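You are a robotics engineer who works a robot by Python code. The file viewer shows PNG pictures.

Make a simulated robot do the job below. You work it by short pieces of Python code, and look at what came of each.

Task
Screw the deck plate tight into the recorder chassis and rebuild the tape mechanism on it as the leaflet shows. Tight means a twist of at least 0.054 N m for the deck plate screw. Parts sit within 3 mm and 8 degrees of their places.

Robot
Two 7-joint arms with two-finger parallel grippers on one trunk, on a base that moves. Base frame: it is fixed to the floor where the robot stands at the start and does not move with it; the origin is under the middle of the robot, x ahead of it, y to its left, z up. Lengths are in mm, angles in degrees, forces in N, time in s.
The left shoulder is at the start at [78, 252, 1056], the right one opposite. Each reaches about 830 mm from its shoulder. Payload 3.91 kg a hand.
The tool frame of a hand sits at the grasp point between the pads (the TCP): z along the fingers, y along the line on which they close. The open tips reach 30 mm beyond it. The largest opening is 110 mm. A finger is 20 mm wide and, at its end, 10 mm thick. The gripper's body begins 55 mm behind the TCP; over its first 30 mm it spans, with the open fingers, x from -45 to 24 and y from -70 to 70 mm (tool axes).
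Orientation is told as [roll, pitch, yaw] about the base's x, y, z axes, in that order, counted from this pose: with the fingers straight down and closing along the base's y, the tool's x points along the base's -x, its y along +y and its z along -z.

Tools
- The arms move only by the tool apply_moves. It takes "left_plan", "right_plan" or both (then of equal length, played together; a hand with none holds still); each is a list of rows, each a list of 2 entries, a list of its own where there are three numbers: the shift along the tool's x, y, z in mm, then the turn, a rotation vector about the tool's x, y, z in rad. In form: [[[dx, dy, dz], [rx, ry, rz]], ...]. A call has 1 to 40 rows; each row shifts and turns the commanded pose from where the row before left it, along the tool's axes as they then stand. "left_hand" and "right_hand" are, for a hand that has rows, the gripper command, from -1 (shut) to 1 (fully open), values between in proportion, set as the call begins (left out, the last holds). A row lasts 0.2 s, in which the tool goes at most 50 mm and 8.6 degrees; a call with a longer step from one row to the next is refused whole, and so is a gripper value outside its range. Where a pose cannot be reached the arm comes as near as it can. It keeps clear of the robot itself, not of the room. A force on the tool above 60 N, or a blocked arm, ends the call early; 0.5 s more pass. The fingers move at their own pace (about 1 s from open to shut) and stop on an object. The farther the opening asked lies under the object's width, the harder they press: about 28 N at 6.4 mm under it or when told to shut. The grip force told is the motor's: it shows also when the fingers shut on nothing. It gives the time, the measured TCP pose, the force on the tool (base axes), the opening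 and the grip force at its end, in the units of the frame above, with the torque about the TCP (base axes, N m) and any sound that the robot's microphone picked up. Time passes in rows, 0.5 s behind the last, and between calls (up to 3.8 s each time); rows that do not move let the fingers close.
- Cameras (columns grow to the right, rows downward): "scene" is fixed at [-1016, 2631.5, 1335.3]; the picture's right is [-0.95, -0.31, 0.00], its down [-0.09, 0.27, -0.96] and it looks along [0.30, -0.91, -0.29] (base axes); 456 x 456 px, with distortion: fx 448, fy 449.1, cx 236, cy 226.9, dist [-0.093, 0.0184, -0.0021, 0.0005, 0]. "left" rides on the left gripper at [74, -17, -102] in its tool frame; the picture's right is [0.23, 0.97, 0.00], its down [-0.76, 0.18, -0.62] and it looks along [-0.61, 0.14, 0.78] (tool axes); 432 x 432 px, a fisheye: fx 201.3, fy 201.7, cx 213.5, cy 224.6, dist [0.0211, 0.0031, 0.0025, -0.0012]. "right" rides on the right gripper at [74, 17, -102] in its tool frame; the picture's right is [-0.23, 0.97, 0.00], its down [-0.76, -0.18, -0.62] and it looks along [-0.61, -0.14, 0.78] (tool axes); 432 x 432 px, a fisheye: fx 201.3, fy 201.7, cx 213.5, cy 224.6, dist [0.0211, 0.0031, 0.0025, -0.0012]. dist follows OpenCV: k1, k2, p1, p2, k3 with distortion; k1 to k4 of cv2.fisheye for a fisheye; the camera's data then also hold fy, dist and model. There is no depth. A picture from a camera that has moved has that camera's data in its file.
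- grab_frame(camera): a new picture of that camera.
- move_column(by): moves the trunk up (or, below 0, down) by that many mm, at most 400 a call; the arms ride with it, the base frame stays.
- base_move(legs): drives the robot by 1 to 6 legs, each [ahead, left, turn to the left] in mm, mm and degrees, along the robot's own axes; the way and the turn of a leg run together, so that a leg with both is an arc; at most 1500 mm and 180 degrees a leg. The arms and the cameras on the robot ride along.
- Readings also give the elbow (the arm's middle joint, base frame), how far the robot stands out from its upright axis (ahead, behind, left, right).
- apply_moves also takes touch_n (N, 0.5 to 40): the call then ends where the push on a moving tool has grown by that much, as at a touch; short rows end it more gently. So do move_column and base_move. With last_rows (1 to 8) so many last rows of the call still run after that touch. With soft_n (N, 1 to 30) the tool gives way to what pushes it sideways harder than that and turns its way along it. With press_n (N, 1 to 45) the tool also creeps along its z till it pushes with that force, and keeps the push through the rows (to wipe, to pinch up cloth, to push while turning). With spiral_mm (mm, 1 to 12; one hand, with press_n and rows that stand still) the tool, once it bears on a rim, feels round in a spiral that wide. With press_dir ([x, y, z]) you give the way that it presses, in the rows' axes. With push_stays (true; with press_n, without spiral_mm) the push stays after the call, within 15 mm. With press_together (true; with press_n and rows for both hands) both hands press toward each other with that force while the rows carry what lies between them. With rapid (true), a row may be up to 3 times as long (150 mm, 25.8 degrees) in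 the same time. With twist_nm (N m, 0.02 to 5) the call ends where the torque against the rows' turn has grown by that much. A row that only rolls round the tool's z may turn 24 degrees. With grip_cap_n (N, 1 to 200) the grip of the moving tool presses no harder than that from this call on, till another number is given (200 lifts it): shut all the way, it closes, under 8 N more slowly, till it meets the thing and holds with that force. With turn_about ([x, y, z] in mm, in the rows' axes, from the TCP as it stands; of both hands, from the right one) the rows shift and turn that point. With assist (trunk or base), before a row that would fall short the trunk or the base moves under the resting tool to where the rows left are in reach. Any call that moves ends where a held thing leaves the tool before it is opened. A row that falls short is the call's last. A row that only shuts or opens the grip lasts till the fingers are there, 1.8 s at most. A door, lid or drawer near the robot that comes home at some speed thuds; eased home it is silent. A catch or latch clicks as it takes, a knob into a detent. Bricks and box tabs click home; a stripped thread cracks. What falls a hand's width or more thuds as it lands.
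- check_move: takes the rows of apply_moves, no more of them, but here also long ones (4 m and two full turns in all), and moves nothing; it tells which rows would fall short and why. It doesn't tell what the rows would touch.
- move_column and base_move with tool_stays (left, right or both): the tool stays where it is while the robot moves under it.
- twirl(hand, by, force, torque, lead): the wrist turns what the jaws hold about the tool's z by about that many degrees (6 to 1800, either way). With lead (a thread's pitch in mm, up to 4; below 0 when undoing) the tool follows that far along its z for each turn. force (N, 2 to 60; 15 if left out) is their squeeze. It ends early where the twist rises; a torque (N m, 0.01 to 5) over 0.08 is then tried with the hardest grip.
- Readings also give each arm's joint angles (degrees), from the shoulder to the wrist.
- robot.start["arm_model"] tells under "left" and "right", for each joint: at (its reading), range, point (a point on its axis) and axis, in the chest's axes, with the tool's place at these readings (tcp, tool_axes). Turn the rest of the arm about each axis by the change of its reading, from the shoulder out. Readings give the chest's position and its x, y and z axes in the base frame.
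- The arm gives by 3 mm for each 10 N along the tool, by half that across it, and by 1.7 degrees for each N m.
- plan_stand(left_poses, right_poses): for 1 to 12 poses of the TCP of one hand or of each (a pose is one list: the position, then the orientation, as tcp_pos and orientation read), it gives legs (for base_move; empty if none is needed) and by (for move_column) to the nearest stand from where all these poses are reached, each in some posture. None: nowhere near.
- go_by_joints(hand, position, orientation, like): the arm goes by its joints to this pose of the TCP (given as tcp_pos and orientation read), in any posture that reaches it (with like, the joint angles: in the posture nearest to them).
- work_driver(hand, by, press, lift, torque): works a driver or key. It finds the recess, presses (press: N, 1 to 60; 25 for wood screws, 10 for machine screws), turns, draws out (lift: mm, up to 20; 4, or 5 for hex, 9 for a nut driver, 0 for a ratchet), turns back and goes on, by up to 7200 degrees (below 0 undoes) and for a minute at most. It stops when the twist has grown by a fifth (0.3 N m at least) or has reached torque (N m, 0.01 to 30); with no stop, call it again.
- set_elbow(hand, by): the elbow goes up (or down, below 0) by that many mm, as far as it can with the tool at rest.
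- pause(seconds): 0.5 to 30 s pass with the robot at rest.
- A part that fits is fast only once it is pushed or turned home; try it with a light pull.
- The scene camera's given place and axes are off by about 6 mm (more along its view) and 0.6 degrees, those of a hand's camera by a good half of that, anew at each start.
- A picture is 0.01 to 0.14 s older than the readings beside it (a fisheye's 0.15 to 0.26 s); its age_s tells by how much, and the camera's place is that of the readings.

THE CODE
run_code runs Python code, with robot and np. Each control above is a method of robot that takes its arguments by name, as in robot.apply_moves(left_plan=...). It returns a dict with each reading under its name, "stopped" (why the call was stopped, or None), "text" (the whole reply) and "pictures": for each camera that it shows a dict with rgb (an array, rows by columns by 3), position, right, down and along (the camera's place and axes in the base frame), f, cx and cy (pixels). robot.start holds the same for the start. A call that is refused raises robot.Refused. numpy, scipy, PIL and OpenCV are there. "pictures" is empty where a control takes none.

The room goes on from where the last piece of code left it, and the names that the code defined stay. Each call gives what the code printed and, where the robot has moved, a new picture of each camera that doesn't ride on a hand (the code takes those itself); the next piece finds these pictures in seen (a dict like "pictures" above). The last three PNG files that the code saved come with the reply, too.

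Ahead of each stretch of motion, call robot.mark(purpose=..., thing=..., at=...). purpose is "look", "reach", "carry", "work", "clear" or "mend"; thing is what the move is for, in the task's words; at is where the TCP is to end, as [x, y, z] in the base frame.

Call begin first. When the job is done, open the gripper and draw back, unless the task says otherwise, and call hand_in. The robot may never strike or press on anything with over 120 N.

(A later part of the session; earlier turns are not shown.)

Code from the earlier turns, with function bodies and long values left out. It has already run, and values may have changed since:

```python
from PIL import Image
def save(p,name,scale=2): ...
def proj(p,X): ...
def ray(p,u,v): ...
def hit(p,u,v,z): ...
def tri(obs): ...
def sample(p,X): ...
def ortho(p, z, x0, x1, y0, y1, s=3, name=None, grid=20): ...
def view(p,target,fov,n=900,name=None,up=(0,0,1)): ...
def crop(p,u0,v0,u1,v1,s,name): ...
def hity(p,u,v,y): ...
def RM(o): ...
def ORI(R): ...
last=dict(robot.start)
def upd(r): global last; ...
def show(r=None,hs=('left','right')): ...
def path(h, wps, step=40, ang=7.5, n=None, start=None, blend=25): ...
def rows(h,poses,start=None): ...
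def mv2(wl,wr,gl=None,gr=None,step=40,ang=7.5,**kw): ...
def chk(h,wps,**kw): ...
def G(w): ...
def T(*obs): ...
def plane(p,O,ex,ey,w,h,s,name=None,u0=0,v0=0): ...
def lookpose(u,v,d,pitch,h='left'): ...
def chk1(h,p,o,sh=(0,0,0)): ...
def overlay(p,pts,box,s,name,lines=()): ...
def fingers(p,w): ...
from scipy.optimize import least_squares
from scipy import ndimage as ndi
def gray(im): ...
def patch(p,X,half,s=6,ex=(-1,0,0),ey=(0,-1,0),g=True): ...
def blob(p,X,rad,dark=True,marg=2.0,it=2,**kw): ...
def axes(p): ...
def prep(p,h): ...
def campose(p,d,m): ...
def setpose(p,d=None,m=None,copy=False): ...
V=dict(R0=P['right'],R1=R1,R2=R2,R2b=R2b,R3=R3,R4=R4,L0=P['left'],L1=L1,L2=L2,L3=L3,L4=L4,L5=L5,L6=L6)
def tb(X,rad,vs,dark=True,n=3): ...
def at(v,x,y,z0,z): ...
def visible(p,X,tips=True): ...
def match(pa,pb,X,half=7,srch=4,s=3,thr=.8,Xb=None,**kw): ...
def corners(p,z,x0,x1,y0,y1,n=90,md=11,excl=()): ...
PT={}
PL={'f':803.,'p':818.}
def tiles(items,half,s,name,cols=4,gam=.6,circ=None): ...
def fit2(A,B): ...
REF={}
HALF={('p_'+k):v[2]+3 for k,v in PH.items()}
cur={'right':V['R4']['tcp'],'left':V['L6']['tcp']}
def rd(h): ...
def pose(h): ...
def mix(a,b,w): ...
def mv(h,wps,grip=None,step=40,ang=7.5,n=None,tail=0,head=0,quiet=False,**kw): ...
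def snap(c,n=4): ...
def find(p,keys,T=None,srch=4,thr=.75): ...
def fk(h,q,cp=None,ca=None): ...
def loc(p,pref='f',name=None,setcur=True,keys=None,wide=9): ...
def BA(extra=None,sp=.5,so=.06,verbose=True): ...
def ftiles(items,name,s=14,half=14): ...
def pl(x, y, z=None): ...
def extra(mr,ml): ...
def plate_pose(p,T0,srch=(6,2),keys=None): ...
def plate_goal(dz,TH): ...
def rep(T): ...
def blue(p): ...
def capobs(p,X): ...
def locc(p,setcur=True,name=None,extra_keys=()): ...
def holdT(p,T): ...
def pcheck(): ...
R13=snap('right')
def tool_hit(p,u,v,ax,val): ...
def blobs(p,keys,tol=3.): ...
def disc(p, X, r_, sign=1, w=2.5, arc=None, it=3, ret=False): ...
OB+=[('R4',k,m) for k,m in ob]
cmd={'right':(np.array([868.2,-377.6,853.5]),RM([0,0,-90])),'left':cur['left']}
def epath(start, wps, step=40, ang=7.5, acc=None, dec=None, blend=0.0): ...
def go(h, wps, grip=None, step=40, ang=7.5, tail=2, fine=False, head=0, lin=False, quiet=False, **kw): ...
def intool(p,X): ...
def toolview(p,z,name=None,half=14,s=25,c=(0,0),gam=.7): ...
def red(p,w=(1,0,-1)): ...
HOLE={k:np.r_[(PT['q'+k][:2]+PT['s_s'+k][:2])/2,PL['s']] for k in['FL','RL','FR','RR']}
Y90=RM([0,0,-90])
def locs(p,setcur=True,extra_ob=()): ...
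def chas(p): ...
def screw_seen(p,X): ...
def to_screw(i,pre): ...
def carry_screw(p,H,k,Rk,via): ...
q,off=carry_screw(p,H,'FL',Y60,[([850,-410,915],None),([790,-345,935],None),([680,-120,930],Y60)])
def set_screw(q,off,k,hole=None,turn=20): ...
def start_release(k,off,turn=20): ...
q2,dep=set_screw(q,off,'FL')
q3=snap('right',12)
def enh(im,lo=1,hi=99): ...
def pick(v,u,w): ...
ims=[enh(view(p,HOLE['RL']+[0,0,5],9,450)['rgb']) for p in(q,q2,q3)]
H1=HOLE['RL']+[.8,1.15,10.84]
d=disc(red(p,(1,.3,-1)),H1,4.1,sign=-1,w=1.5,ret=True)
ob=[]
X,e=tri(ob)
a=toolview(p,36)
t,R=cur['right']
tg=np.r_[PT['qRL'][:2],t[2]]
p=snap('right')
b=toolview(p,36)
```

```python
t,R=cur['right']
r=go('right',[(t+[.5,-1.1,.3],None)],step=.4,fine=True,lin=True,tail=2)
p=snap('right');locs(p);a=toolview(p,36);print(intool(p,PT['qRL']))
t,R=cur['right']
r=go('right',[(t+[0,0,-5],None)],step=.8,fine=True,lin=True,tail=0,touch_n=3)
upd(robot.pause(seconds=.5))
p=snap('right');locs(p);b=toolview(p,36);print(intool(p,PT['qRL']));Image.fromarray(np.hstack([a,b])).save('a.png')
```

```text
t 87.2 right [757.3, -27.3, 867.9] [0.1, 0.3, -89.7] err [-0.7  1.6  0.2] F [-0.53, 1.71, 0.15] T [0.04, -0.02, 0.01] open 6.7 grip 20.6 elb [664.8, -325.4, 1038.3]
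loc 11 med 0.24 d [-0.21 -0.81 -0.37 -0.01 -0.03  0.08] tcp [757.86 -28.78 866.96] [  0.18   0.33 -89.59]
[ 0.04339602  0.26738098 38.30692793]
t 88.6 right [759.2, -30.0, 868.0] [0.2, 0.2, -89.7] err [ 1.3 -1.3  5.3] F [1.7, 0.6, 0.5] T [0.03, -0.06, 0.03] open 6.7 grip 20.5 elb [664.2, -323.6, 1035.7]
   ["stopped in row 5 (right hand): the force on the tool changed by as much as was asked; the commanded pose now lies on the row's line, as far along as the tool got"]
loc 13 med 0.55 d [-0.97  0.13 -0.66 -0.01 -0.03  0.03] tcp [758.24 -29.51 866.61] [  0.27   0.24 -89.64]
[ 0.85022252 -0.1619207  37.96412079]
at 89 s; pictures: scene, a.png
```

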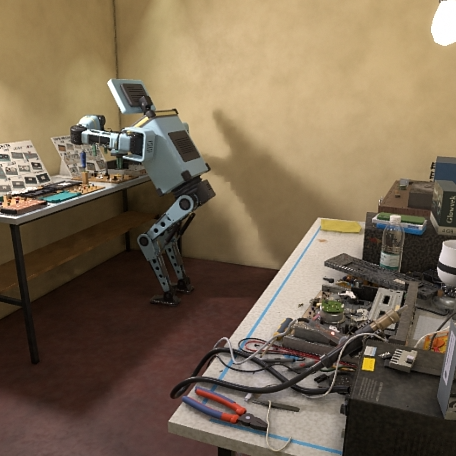

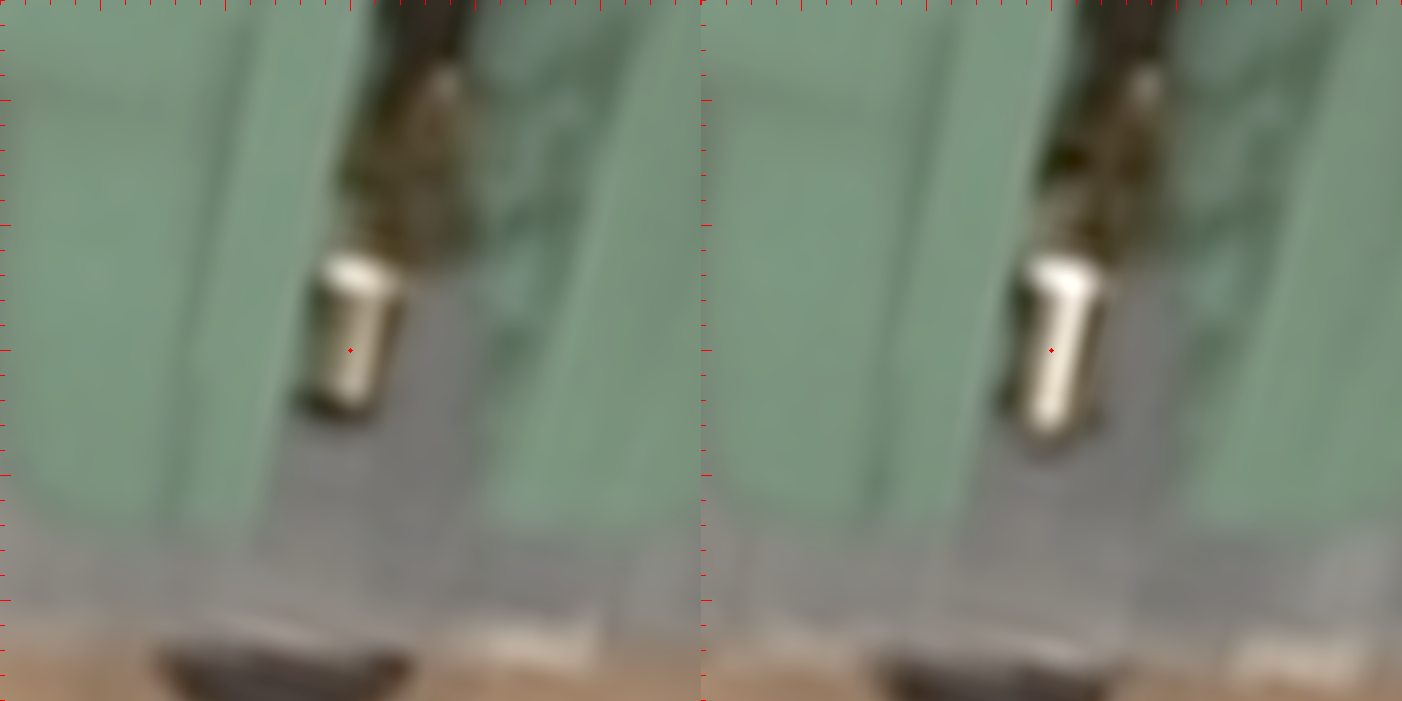

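```python
t,R=cur['right']
robot.mark(purpose='mend',thing='deck plate',at=[722,-37.5,882])
go('right',[(t+[0,1.3,.2],None)],step=.7,fine=True,lin=True,tail=0)
go('right',[],grip=G(12),tail=3)
t,R=cur['right']
go('right',[(t+[0,0,15],None),([722,-33,882],RM([0,0,-91.2]))],step=15,fine=True)
def plate_off(p):
    locs(p,setcur=True)
    A=[(k,m) for k,m in p['ob'] if k[0]=='s'];B=[(k,m) for k,m in p['ob'] if k[0]!='s']
    print(' plate',[(k,(hit(p,*m,PT[k][2])-PT[k])[:2].round(2).tolist()) for k,m in A]);print(' board',[(k,(hit(p,*m,PT[k][2])-PT[k])[:2].round(2).tolist()) for k,m in B])
M0=snap('right',8);plate_off(M0);save(M0,'a.png')
Image.fromarray(enh(view(M0,HOLE['RL']+[0,0,5],12,650)['rgb'])).save('b.png')
```

```text
t 89.7 right [757.5, -28.4, 869.3] [0.2, 0.2, -89.7] err [-1.7  0.3  1.1] F [0.9, -0.5, 0.1] T [-0.03, -0.07, -0.01] open 6.7 grip 20.1 elb [660.9, -321.5, 1036.3]
t 90.7 right [757.5, -28.3, 869.3] [0.2, 0.2, -89.7] err [-1.4  0.4  0.9] F [0.31, -0.06, 0.13] T [-0.01, 0.0, 0.0] open 11.7 grip 0.0 elb [660.9, -321.5, 1036.3]
t 92.6 right [722.8, -33.0, 881.5] [-0.1, 0.1, -91.0] err [-0.5  0.3 -0.2] F [-0.21, -0.48, 0.29] T [0.02, 0.0, 0.0] open 11.7 grip 0.1 elb [658.1, -333.1, 1040.0]
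loc 10 med 0.47 d [-0.2   0.12 -1.   -0.01 -0.04 -0.04] tcp [722.68 -33.2  880.05] [-1.000e-02  1.200e-01 -9.103e+01]
 plate [('s_b1', [-0.12, 0.05]), ('s_b2', [0.49, 0.61])]
 board [('fb3', [-1.35, -1.46]), ('fb5', [0.04, 0.05]), ('fb8', [0.14, 0.1]), ('fb10', [-0.08, -0.01]), ('fb11', [-0.17, 0.12]), ('fb12', [0.26, 0.73]), ('fb14', [-0.41, -0.98]), ('fb18', [0.15, -1.72])]
at 93 s; pictures: scene, a.png, b.png
```

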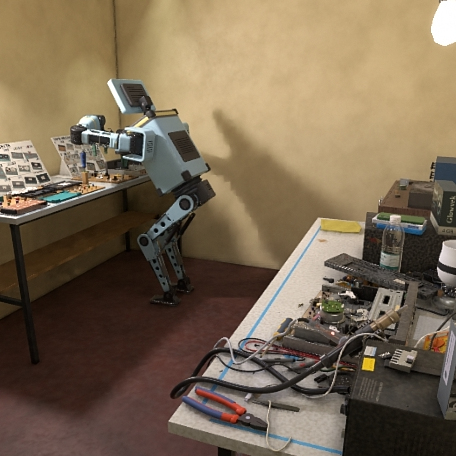

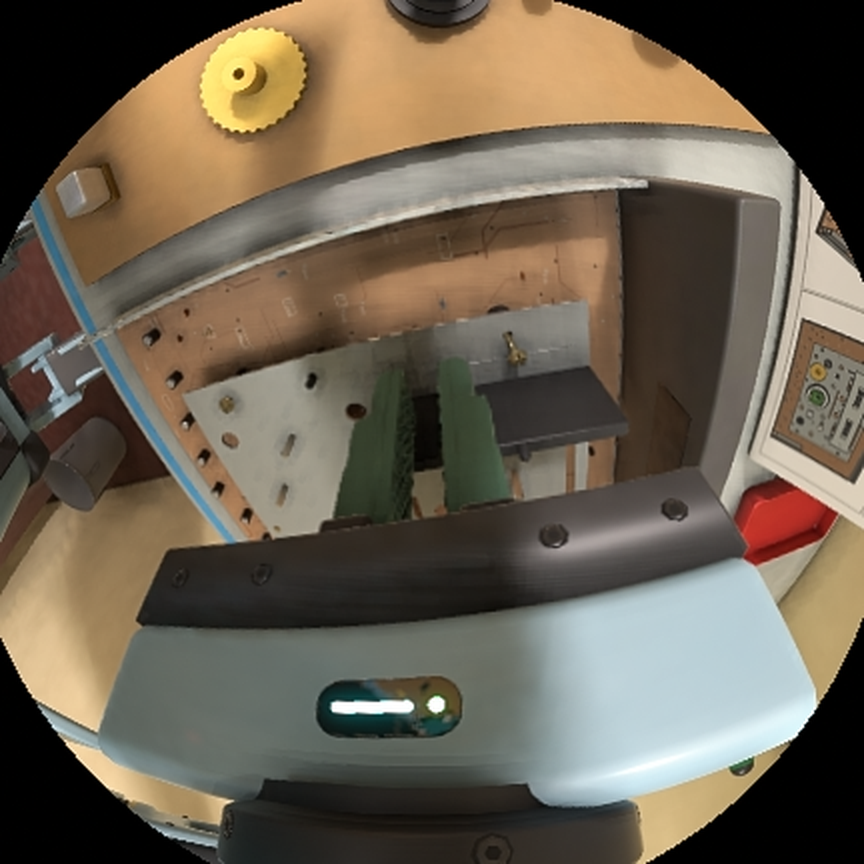

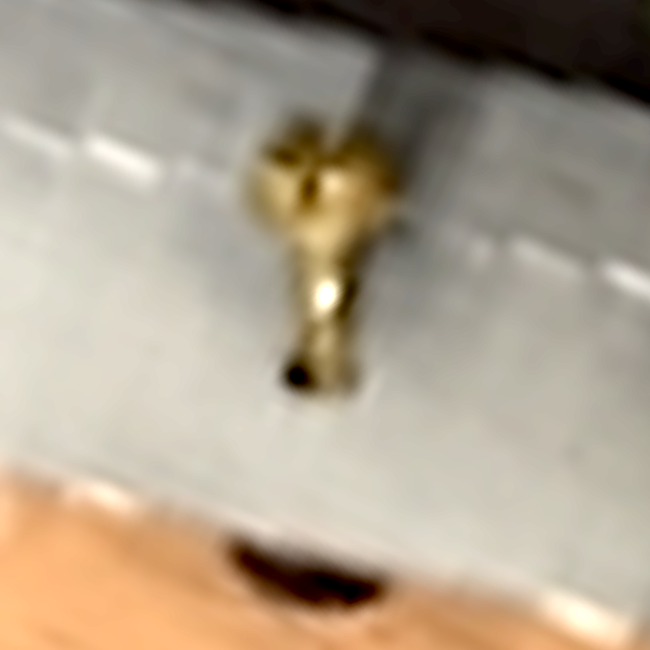

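```python
MC=corners(M0,PL['f'],600,795,-22,10,n=22,md=8)
def edge_y(p,x0,x1):
    out=[]
    for x in np.arange(x0,x1,1.):
        y0=-15.2-(x-628)*.0205;ys=np.arange(y0-3,y0+3,.05)
        uv=proj(p,np.stack([0*ys+x,ys,0*ys+PL['s']],1));a=np.asarray(p['rgb'],np.float32);g=a[...,0]-a[...,2]
        v=ndi.map_coordinates(g/(a.sum(2)+1),[uv[:,1],uv[:,0]],order=1);lo,hi=v[:15].mean(),v[-15:].mean()
        out.append(ys[0]+6*np.mean(np.clip((hi-v)/(hi-lo),0,1))-y0)
    return np.median(out)
def gauge(p):
    ob=[(X,match(M0,p,X,half=6,srch=4,thr=.75)) for X in MC];ob=[(X,m) for X,m in ob if m is not None]
    X=np.array([a for a,_ in ob]);U=np.array([m for _,m in ob]);W=np.array([2,2,2,.05,.05,.05])
    setpose(p,least_squares(lambda d:np.r_[(proj(setpose(p,d,copy=True),X)-U).ravel()/.15,d/W],p['d'],loss='soft_l1').x);cur['right']=p['tcp']
    print('n',len(ob),'tcp',p['tcp'][0].round(2),'edge front',round(edge_y(p,635,665),2),'mid',round(edge_y(p,685,735),2),'rear',round(edge_y(p,768,788),2))
gauge(snap('right',8))
t,R=cur['right']
go('right',[(t+[0,-6,0],None)],step=.5,fine=True,lin=True,tail=0,touch_n=1.5)
r=upd(robot.pause(seconds=.6));print(r['right_mean force'])
M1=snap('right',8);gauge(M1)
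```

```text
n 20 tcp [722.71 -33.19 880.03] edge front 0.76 mid 0.41 rear 0.57
t 95.4 right [722.7, -38.0, 880.8] [-0.1, 0.1, -91.1] err [-0.5  1.3 -0.8] F [0.0, 0.4, -0.4] T [0.0, -0.03, 0.0] open 11.7 grip 0.2 elb [657.1, -337.4, 1039.2]
   ["stopped in row 11 (right hand): the force on the tool changed by as much as was asked; the commanded pose now lies on the row's line, as far along as the tool got"]
[0.15, 0.15, -0.12]
n 16 tcp [722.   -37.51 879.1 ] edge front 0.63 mid 0.34 rear 0.46
at 96 s; pictures: scene
```

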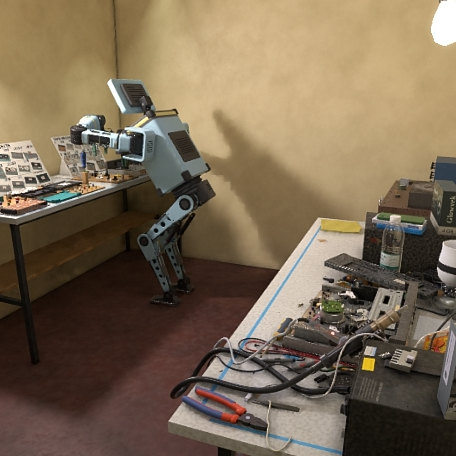

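```python
t,R=cur['right']
go('right',[(t+[0,-.9,0],None)],step=.3,fine=True,lin=True,tail=3)
M2=snap('right',8);gauge(M2)
Image.fromarray(enh(view(M2,HOLE['RL']+[0,0,5],12,650)['rgb'])).save('b.png')
```

```text
t 97.2 right [721.8, -37.3, 881.5] [-0.1, 0.1, -91.1] err [-0.9  1.6  0.7] F [-0.16, 1.15, -0.74] T [0.01, 0.0, -0.01] open 11.5 grip 0.1 elb [655.5, -338.2, 1041.6]
n 14 tcp [722.35 -38.27 880.17] edge front 0.03 mid -0.35 rear -0.31
at 97 s; pictures: scene, b.png
```

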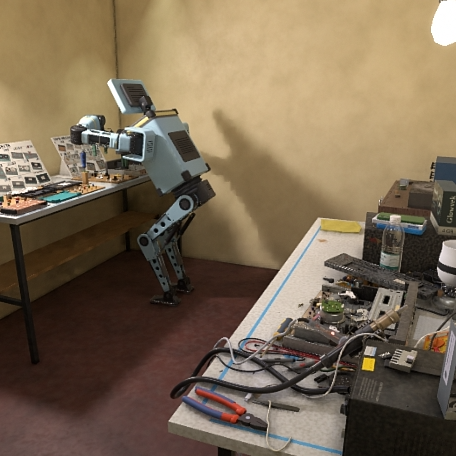

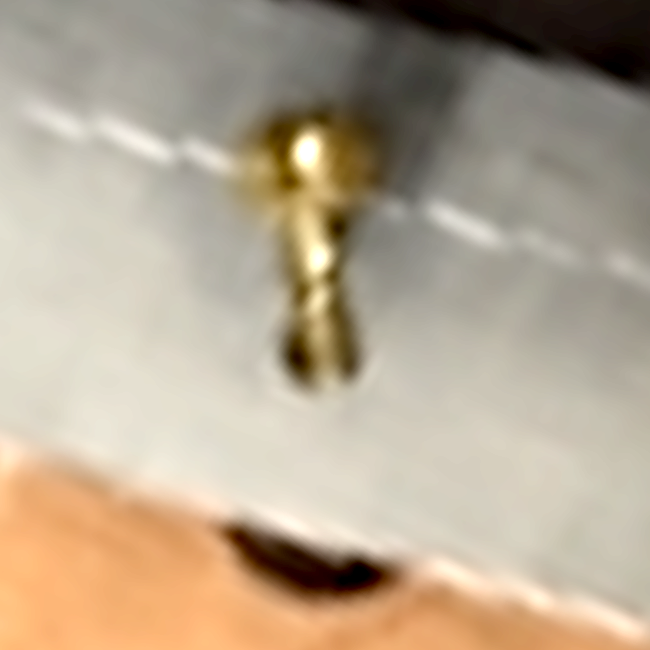

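```python
for k in list(PT):
    if k.startswith('s_'): PT[k]=PT[k]+[0,-.72-(PT[k][0]-650)*.001,0]
OB[:]=[o for o in OB if not o[1].startswith('s_')]
for k in HOLE: HOLE[k]=np.r_[PT['q'+k][:2],PL['s']]
for i,X in enumerate(MC): PT['g%d'%i]=X;REF['g%d'%i]=('M0',X);HALF['g%d'%i]=6
V['M0']=M0
for k in['fb3','fb12','fb14','fb18']:REF.pop(k)
def lean_head(p,u,v,base,L=10.8):
    d=ray(p,u,v);c=p['position']-base;b=c@d;disc_=b*b-(c@c-L*L);print('disc',disc_)
    return [p['position']+d*(-b+s*np.sqrt(max(disc_,0))) for s in(-1,1)]
vd=view(M2,np.array([758.065,-28.095,835.37]),12,650)
print([(x-HOLE['RL']).round(1) for x in lean_head(vd,308,160,HOLE['RL'])],(hit(vd,321,352,PL['s'])-HOLE['RL']).round(2))
t,R=cur['right']
go('right',[(t+[3,4,1],None),([758.3,-31.5,880],Y90)],grip=G(15),step=15,fine=True)
p=snap('right',8);locs(p);vd2=view(p,HOLE['RL']+[0,0,5],12,650,'a.png')
```

```text
disc 7.166887608134857
[array([ 2.9, -7.6,  7.1]), array([ 3.6, -9.9,  2.4])] [ 0.16 -0.13  0.  ]
t 98.9 right [757.2, -32.3, 879.3] [-0.3, 0.1, -90.3] err [-1.3 -0.4 -1.4] F [-0.04, -0.16, -0.58] T [-0.02, 0.01, 0.04] open 14.9 grip 0.1 elb [663.3, -325.5, 1040.3]
loc 23 med 0.17 d [-0.19  0.46 -0.5  -0.01 -0.02 -0.  ] tcp [757.51 -32.17 878.91] [-2.500e-01  6.000e-02 -9.026e+01]
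at 99 s; pictures: scene, a.png
```

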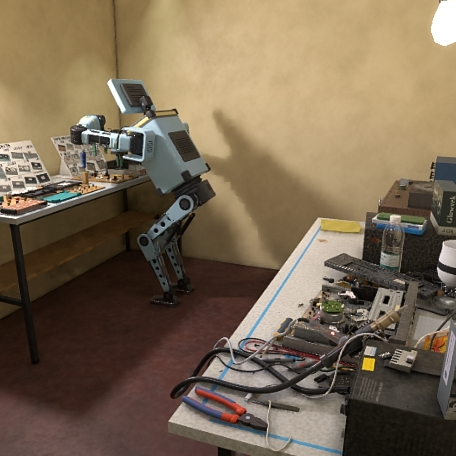

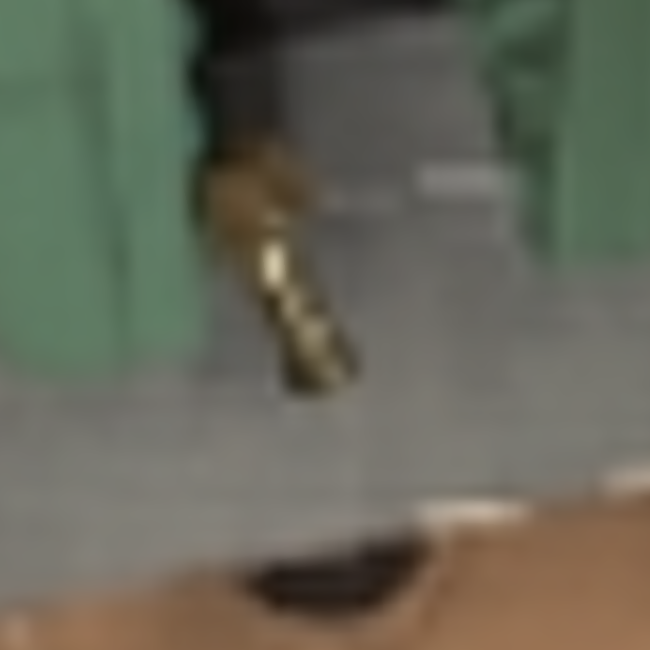

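```python
X,e=tri([(vd,308,160),(vd2,255,186)]);print(X-HOLE['RL'],e,np.linalg.norm(X-HOLE['RL']))
print([(x-HOLE['RL']).round(1) for x in lean_head(vd2,255,186,HOLE['RL'])],(hit(vd2,320,366,PL['s'])-HOLE['RL']).round(2))
a=enh(view(p,HOLE['RL']+[1,-4,4],7,700)['rgb']);b=enh(view(M2,HOLE['RL']+[1,-4,4],7,700)['rgb']);Image.fromarray(np.hstack([a,b])).save('a.png')
```

```text
[ 2.33050549 -5.55907395 11.23694568] [0.01, 0.01] 12.751608023291078
disc 8.749857471237192
[array([ 1.9, -7.7,  7.3]), array([  1.4, -10.5,   2.2])] [ 0.24 -0.03  0.  ]
at 99 s; pictures: a.png
```

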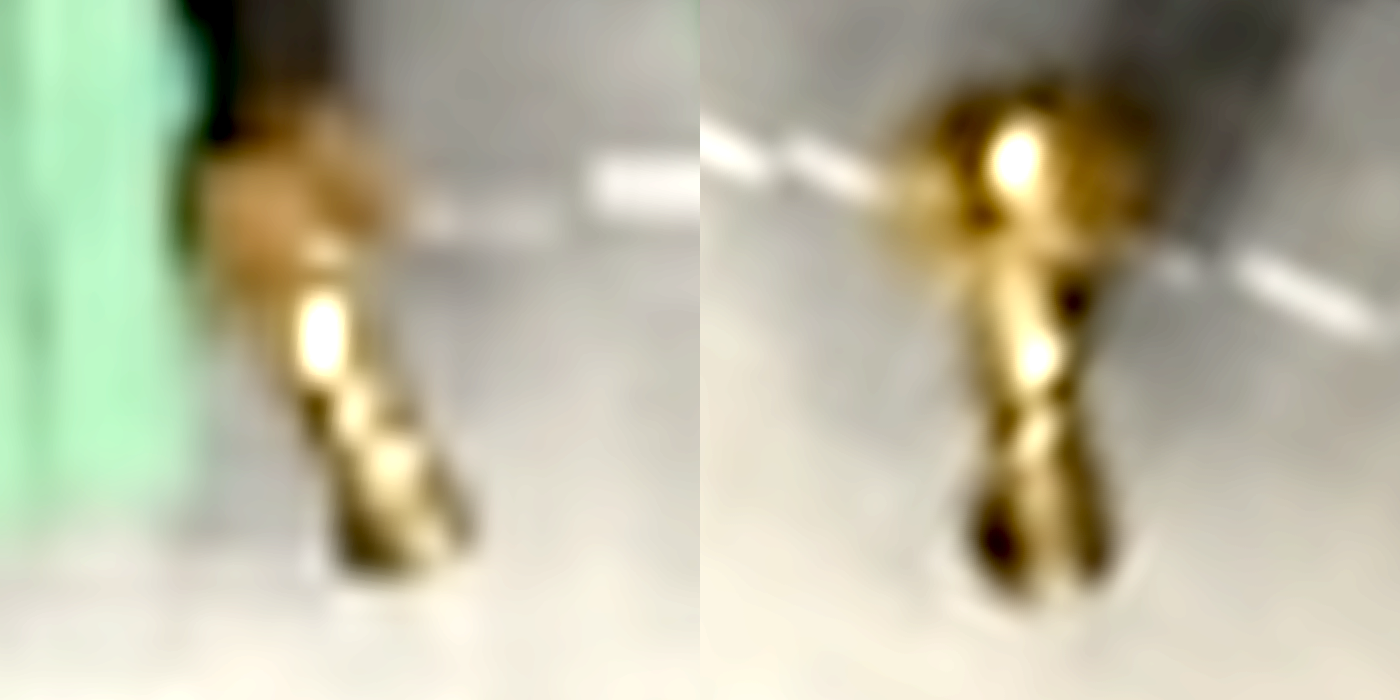

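```python
Y80=RM([0,0,-80]);Hh=X.copy()
tg=HOLE['RL']+Y80@np.array([-4.2,0,0]);tg[2]=867.6;print(tg,Y80.T@(Hh-tg))
robot.mark(purpose='mend',thing='deck plate screw',at=list(tg))
go('right',[(tg+[0,0,7],Y80),(tg,None)],step=3,fine=True,touch_n=2)
p=snap('right',6);locs(p);a=toolview(p,30);print(intool(p,Hh),intool(p,HOLE['RL']))
Image.fromarray(a).save('a.png')
```

```text
[758.97612043 -32.64447812 867.6       ] [-1.67930715  1.32977681 25.99255183]
t 100.7 right [759.6, -30.2, 869.2] [0.1, -0.3, -80.1] err [-0.2  2.2 -0. ] F [0.14, -0.01, 0.14] T [-0.01, 0.0, 0.01] open 14.9 grip 0.1 elb [665.6, -322.6, 1035.1]
loc 19 med 0.18 d [-0.15 -0.88 -0.31 -0.01 -0.01  0.01] tcp [759.46 -32.26 868.39] [  0.09  -0.33 -80.09]
[-1.81895331  0.75122823 26.79478668] [ 4.12200249 -0.60509606 37.99607838]
at 101 s; pictures: scene, a.png
```

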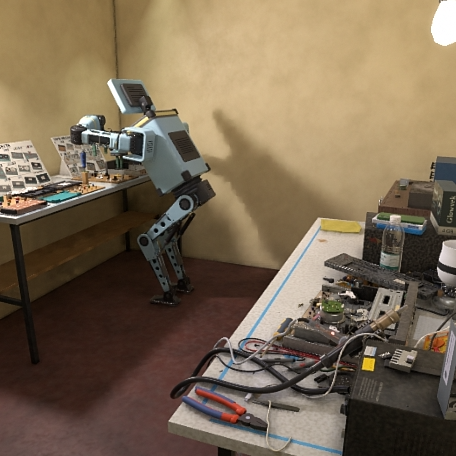

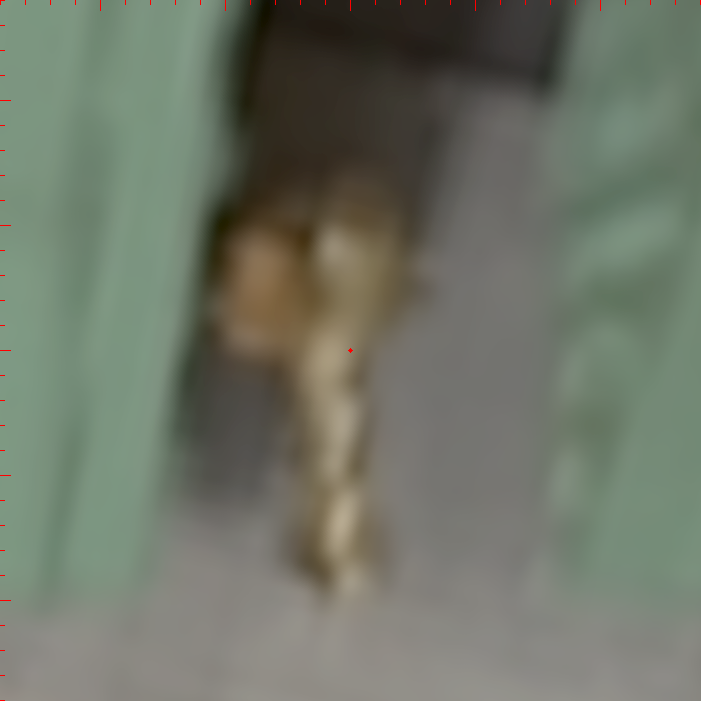

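```python
t,R=p['tcp'];u=proj(p,t+R@[-2.8,1.3,30])[0]
X3,e=tri([(vd,308,160),(vd2,255,186),(p,*u)]);print(X3-HOLE['RL'],e,intool(p,X3))
go('right',[(t+R@[0,.2,1.6],None)],step=1,fine=True,lin=True,tail=0)
go('right',[],grip=-1,tail=3,grip_cap_n=5)
p=snap('right',6);locs(p);a=toolview(p,30,'a.png');print(intool(p,HOLE['RL']))
```

```text
[ 2.59821165 -6.18860023  9.4634295 ] [0.21, 0.53, 0.69] [-2.4750901   0.90377498 28.57229718]
t 101.4 right [759.8, -31.3, 867.5] [0.1, -0.3, -80.1] err [-0.2  0.8 -0.1] F [0.3, 0.5, 0.8] T [0.01, -0.03, 0.02] open 14.9 grip 0.1 elb [663.0, -323.2, 1035.6]
t 102.5 right [759.8, -31.3, 867.4] [0.1, -0.3, -80.1] err [-0.1  0.7 -0.2] F [-0.35, 0.11, -0.14] T [0.02, 0.0, 0.02] open 6.6 grip 20.7 elb [667.3, -324.2, 1035.6]
loc 20 med 0.19 d [-0.58 -0.77 -0.13 -0.02 -0.04 -0.02] tcp [759.6  -32.22 867.03] [  0.09  -0.37 -80.08]
[ 4.13182832 -0.74881777 36.63345223]
at 103 s; pictures: scene, a.png
```

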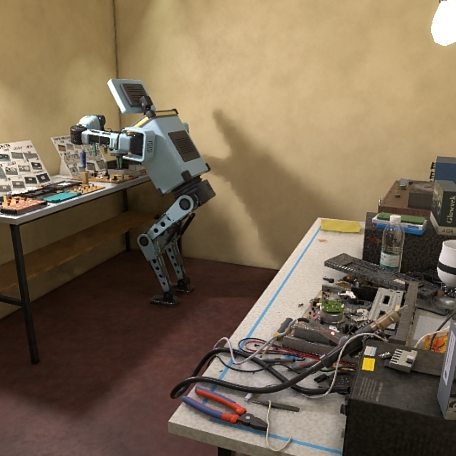

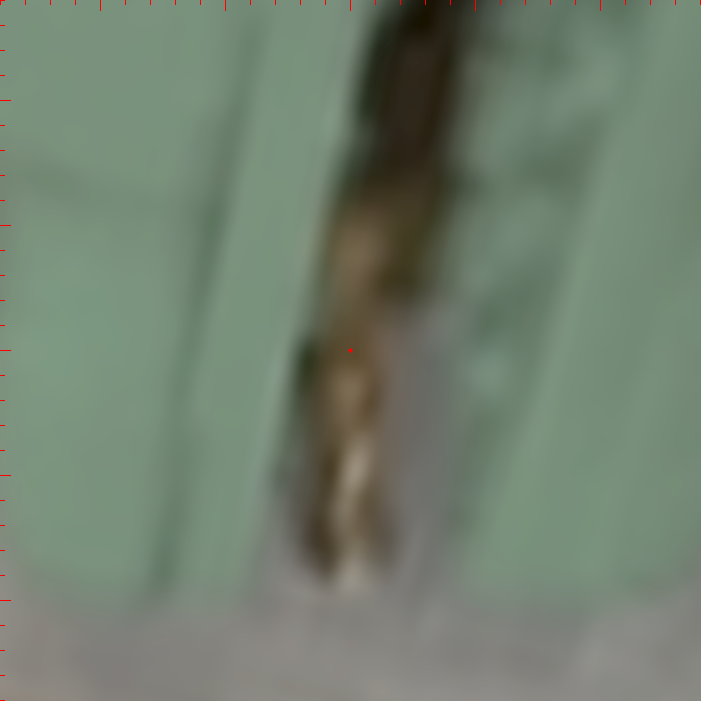

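```python
r=go('right',[],grip=G(6.6),tail=3,grip_cap_n=200)
t,R=cur['right']
if last['right_grasp_force']>1.5:
    go('right',[(t+R@[2.5,-.3,0],None),(t+R@[5.6,-.7,-1.0],None)],step=.7,fine=True,lin=True,tail=2)
p=snap('right',6);locs(p);a=toolview(p,36,'a.png');print(intool(p,HOLE['RL']))
```

```text
t 103.3 right [759.8, -31.4, 867.4] [0.1, -0.3, -80.1] err [-0.1  0.6 -0.2] F [-0.32, -0.05, 0.14] T [0.0, 0.01, 0.0] open 6.8 grip 21.2 elb [664.7, -321.1, 1036.3]
t 104.0 right [759.9, -31.3, 867.4] [0.1, -0.3, -80.1] err [ 1.6 -4.7 -1.2] F [-0.2, 0.0, -0.7] T [0.01, -0.01, 0.02] open 7.7 grip 0.8 elb [664.7, -321.1, 1036.3]
   ['stopped in row 2 (right hand): the held thing left the tool; the commanded pose is now the measured one']
loc 20 med 0.19 d [-0.65 -0.79 -0.13 -0.02 -0.03 -0.02] tcp [759.62 -32.25 867.02] [  0.09  -0.37 -80.08]
[ 4.15796083 -0.77162736 36.62531786]
at 104 s; pictures: scene, a.png
```

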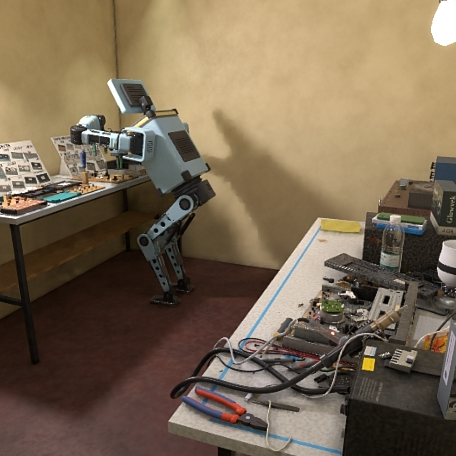

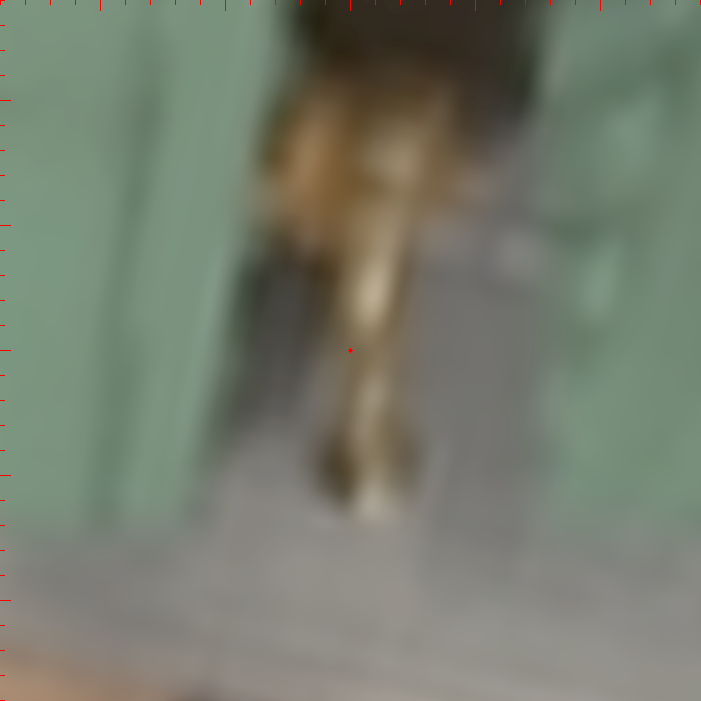

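```python
r=upd(robot.pause(seconds=1.2));show(r,('right',))
p=snap('right',6);locs(p);a=toolview(p,36,'a.png');print(intool(p,HOLE['RL']))
```

```text
t 105.2 stopped: None
  right [759.9, -31.3, 867.4] [0.1, -0.3, -80.1] F [0.2, -0.4, 0.2] T [0.01, -0.01, 0.03] open 6.4 grip 21.7
loc 20 med 0.19 d [-0.62 -0.78 -0.13 -0.02 -0.03 -0.02] tcp [759.66 -32.23 867.02] [  0.09  -0.37 -80.08]
[ 4.14839151 -0.80444115 36.62232737]
at 105 s; pictures: scene, a.png
```

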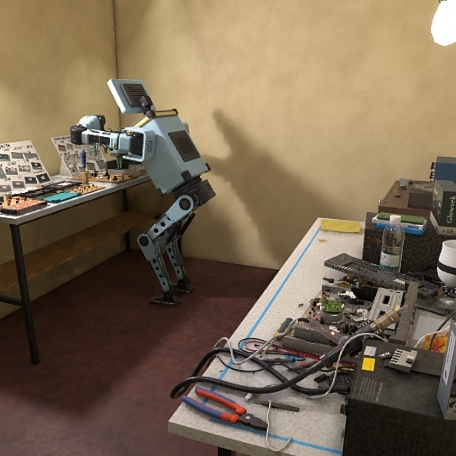

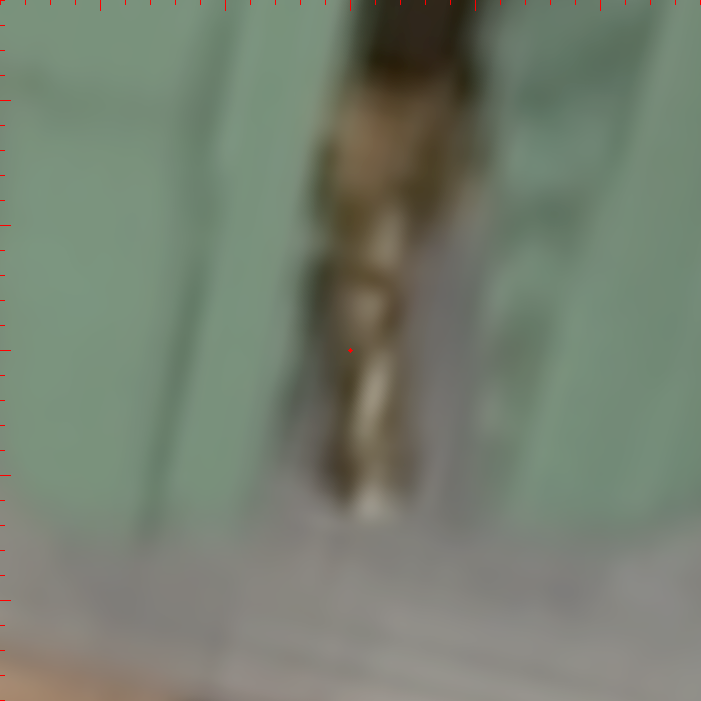

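```python
t,R=cur['right'];cmd['right']=cur['right']
go('right',[(t+R@[2.0,-.3,0],None),(t+R@[4.2,-.7,-.6],None)],step=.6,fine=True,lin=True,tail=2)
p=snap('right',6);locs(p);a=toolview(p,36,'a.png');print(intool(p,HOLE['RL']),edge_y(p,635,665),edge_y(p,685,735),edge_y(p,768,788))
```

```text
t 107.4 right [757.6, -28.3, 868.8] [0.2, -0.4, -80.1] err [-0.6 -0.1  1.2] F [0.19, -0.14, 0.86] T [0.0, -0.02, 0.01] open 5.8 grip 0.1 elb [668.4, -320.7, 1034.2]
loc 17 med 0.2 d [ 0.31 -0.02 -0.54 -0.02 -0.03 -0.04] tcp [758.15 -28.24 867.93] [  0.19  -0.41 -80.13]
[-1.73459934e-02 -7.63643007e-02  3.75565287e+01] 0.42397940158844083 0.1494135856628418 0.08244800567626953
at 107 s; pictures: scene, a.png
```

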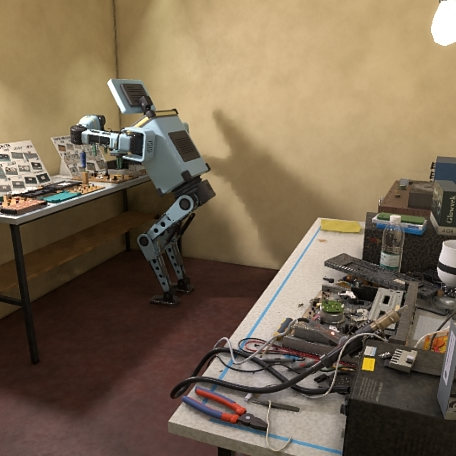

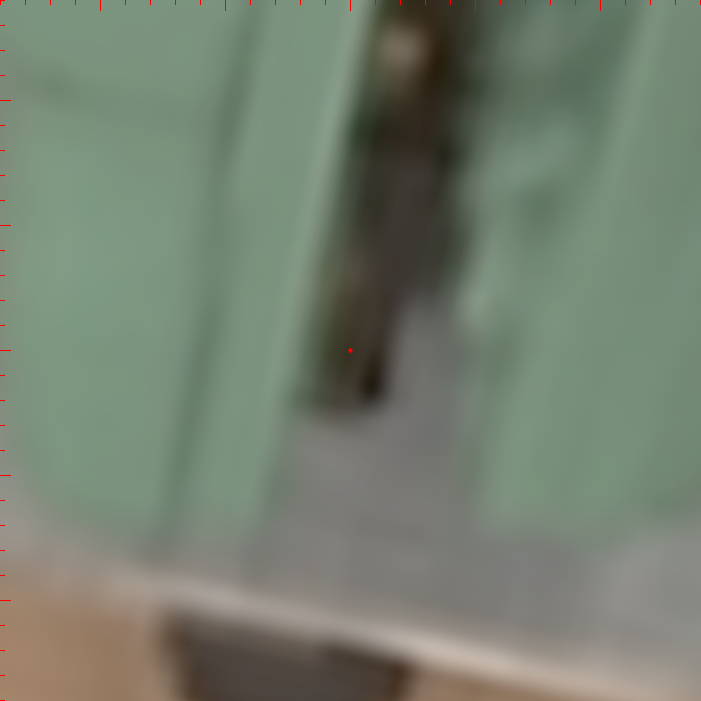

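```python
go('right',[],grip=G(15),tail=3)
p=snap('right',10);locs(p);a=toolview(p,32,c=(-4,0));print(intool(p,HOLE['RL']));Image.fromarray(enh(a)).save('a.png');PA=p
gauge(dict(p));cur['right']=p['tcp']
```

```text
t 108.4 right [757.5, -28.3, 868.7] [0.2, -0.4, -80.1] err [-0.6 -0.1  0.9] F [-0.14, -0.16, 0.25] T [0.02, 0.03, 0.02] open 15.1 grip 0.1 elb [668.4, -320.7, 1034.2]
loc 18 med 0.17 d [ 0.3   0.02 -0.52 -0.02 -0.03 -0.02] tcp [758.09 -28.15 867.9 ] [  0.2   -0.41 -80.11]
[-1.11775857e-01 -3.53214987e-02  3.75352257e+01]
n 12 tcp [758.1  -28.17 867.76] edge front 0.47 mid 0.23 rear 0.07
at 108 s; pictures: scene, a.png
```

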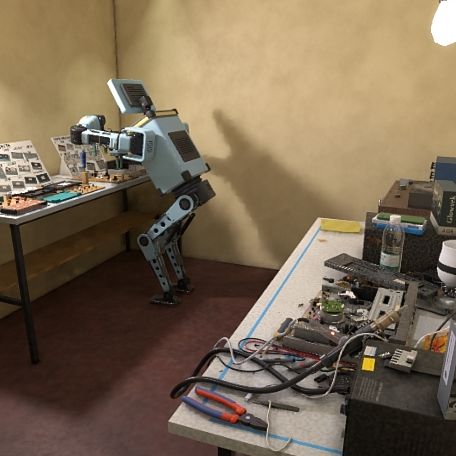

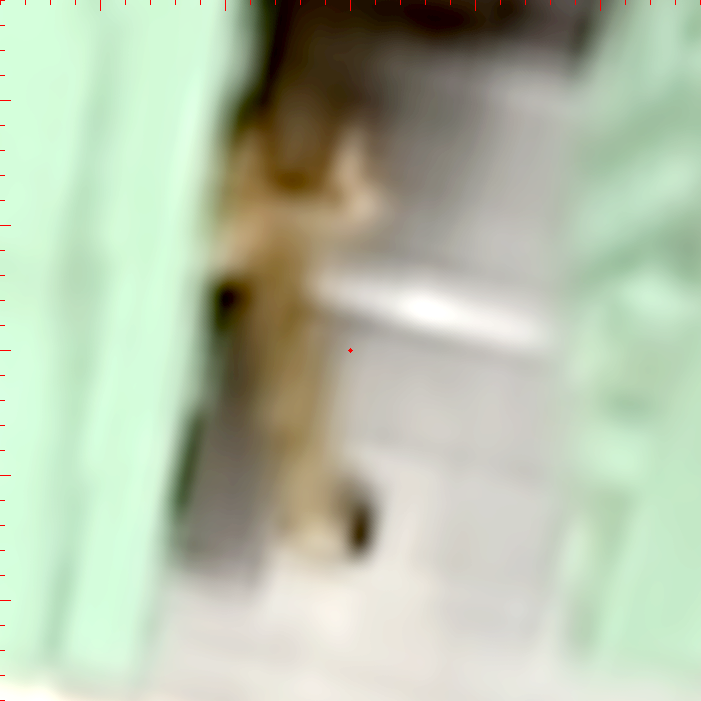

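```python
t,R=cur['right']
robot.mark(purpose='look',thing='deck plate screw',at=[718,-28,882])
go('right',[(t+[0,0,14],None),([718,-28,882],None)],step=15,fine=True)
PB=snap('right',10);locs(PB);gauge(dict(PB));cur['right']=PB['tcp']
va=view(PA,HOLE['RL']+[1,-5,3],9,700);vb=view(PB,HOLE['RL']+[1,-5,3],9,700)
Image.fromarray(np.hstack([enh(va['rgb']),enh(vb['rgb'])])).save('a.png')
```

```text
t 110.3 right [717.4, -28.3, 881.6] [0.2, -0.4, -80.1] err [-0.7 -0.2 -0.3] F [0.18, -0.34, -0.03] T [-0.01, -0.01, -0.02] open 15.1 grip 0.0 elb [659.6, -328.6, 1041.3]
loc 21 med 0.18 d [-0.06 -0.33 -0.05 -0.01  0.01 -0.05] tcp [717.92 -29.06 880.46] [  0.21  -0.43 -80.12]
n 11 tcp [717.91 -29.09 880.42] edge front 0.24 mid 0.37 rear 0.12
at 110 s; pictures: scene, a.png
```

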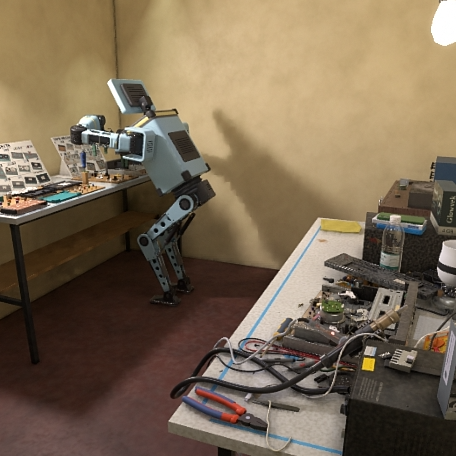

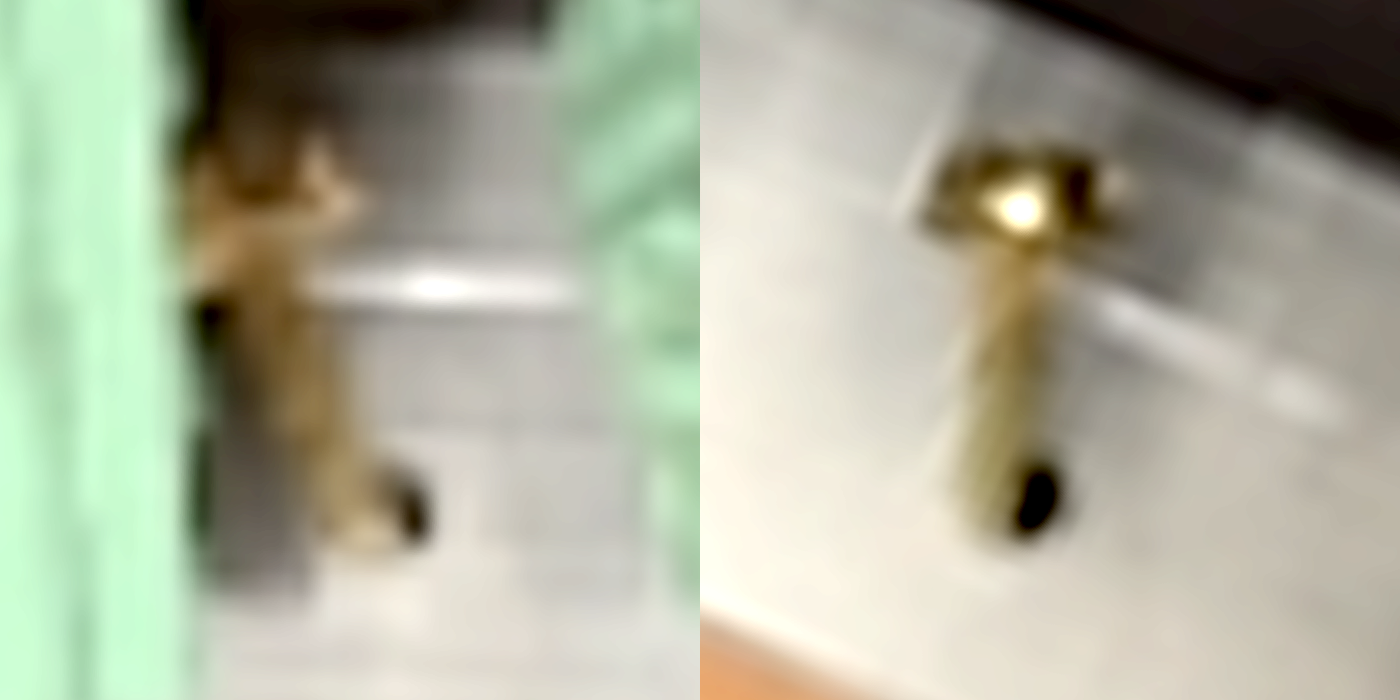

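```python
Hd,e=tri([(va,252,190),(vb,1020-700,190)]);print(Hd-HOLE['RL'],e)
Tp,e=tri([(va,362,530),(vb,985-700,530)]);print(Tp-HOLE['RL'],e,np.linalg.norm(Hd-Tp))
for v,(u,w) in[(va,(252,190)),(vb,(320,190))]:print((hit(v,u,w,PL['s']+4)-HOLE['RL']).round(2))
for v,(u,w) in[(va,(365,545)),(vb,(285,545))]:print((hit(v,u,w,PL['s']+1.5)-HOLE['RL']).round(2))
print(hit(vb,322,495,PL['s'])-HOLE['RL'])
```

```text
[ 4.29916082 -9.41616058  6.4522386 ] [0.19, 0.19]
[0.63346308 1.45999942 0.34561134] [0.5, 0.5] 13.000734319135283
[  4.36 -11.24   4.  ]
[  4.93 -10.63   4.  ]
[0.66 2.14 1.5 ]
[-0.09  3.16  1.5 ]
[-0.07171508 -0.17862137  0.        ]
at 110 s; pictures: none, as the robot has not moved
```

```python
Hl=HOLE['RL']+[4.6,-10.8,4];Y85=RM([0,0,-85])
tg=Hl+Y85@[5.3,0,0];tg[2]=PL['s']+31.2
robot.mark(purpose='mend',thing='deck plate screw',at=list(tg))
go('right',[(tg+[-4,1,19],Y85),(tg+[0,0,12],None)],grip=G(14),step=15,fine=True)
p=snap('right',6);locs(p);print(intool(p,Hl))
go('right',[(tg+[0,0,4],None),(tg,None)],step=3,fine=True,touch_n=2)
p=snap('right',6);locs(p);h=intool(p,Hl);print(h);Image.fromarray(enh(toolview(p,h[2]))).save('a.png')
```

```text
t 112.2 right [763.5, -32.9, 877.9] [-0.1, 0.0, -84.8] err [1.1 0.2 3. ] F [-0.28, 0.09, -0.31] T [0.0, -0.01, 0.0] open 14.0 grip 0.0 elb [664.9, -322.0, 1032.2]
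loc 20 med 0.25 d [-0.13  0.49 -1.3  -0.02 -0.03  0.02] tcp [762.48 -33.05 875.28] [-4.000e-02 -0.000e+00 -8.476e+01]
[-6.26079211 -0.17887387 40.9137223 ]
t 114.0 right [763.2, -34.1, 863.0] [-0.1, 0.0, -84.8] err [ 0.7 -0.1  1.3] F [0.01, -0.08, 0.14] T [0.02, 0.0, 0.03] open 14.0 grip 0.0 elb [662.0, -323.5, 1026.6]
loc 20 med 0.25 d [-0.43 -0.17 -1.13 -0.   -0.04 -0.01] tcp [762.77 -33.97 861.07] [-6.000e-02  1.000e-02 -8.481e+01]
[-5.32645399 -0.382178   26.69689437]
at 114 s; pictures: scene, a.png
```

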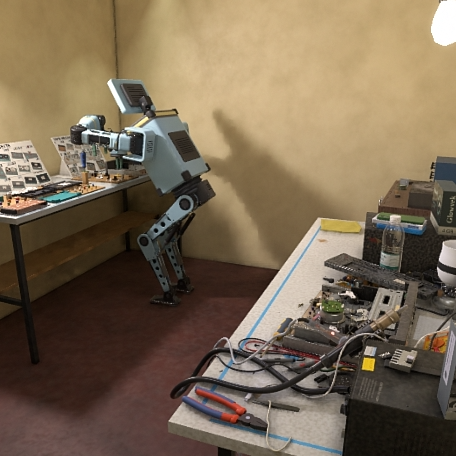

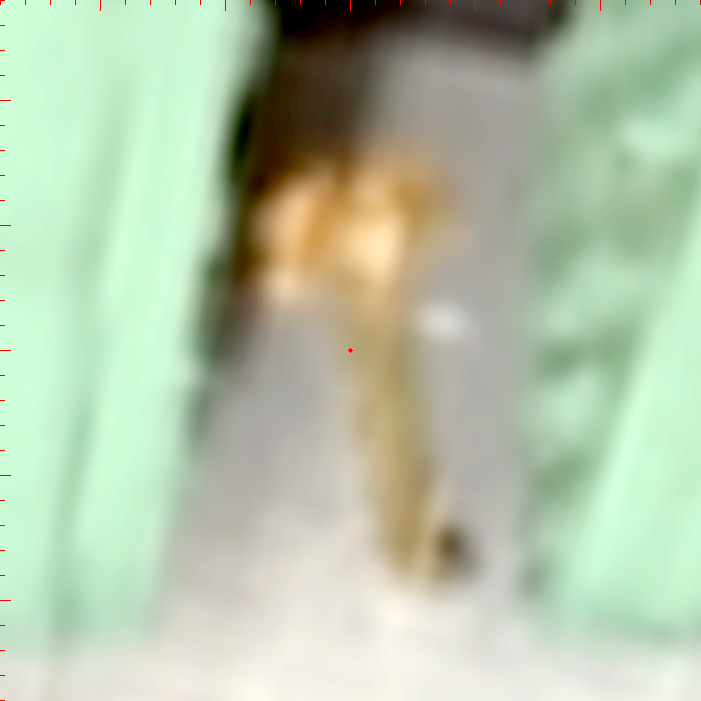

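```python
go('right',[],grip=-1,tail=3)
ortho(R13,PL['s'],660,730,-200,-90,s=12,name='b.png',grid=10)
t,R=cur['right']
go('right',[(t+[0,1,8],None)],step=4,fine=True,lin=True,tail=0)
if last['right_opening']>5:
    go('right',[(t+[-3,3,35],None),([745,-40,918],None),([705,-105,915],RM([0,0,-91.2])),([696,-125,885],None)],step=25)
p=snap('right',6);locs(p);save(p,'c.png');Image.fromarray(enh(toolview(p,27))).save('a.png')
```

```text
t 115.0 right [762.8, -34.1, 863.2] [-0.1, 0.0, -84.7] err [ 0.2 -0.1  1.3] F [-0.83, -0.16, 0.48] T [0.02, 0.01, -0.02] open 6.2 grip 28.1 elb [662.0, -323.5, 1026.6]
t 115.9 right [761.6, -32.0, 869.9] [-0.1, 0.0, -84.8] err [-1.  1.  0.] F [-0.2, 0.3, -0.6] T [0.01, -0.02, 0.02] open 6.2 grip 28.0 elb [666.8, -324.3, 1028.2]
t 118.6 right [694.9, -124.9, 885.8] [0.2, 0.0, -91.1] err [-1.1  0.1  0.8] F [0.1, -0.02, 0.03] T [0.0, 0.02, 0.0] open 6.2 grip 27.7 elb [581.8, -409.5, 1044.4]
loc 25 med 0.32 d [-0.81  0.18 -0.39 -0.04 -0.05  0.  ] tcp [ 694.65 -125.17  885.11] [ 2.300e-01 -2.000e-02 -9.108e+01]
at 119 s; pictures: scene, b.png, c.png, a.png
```

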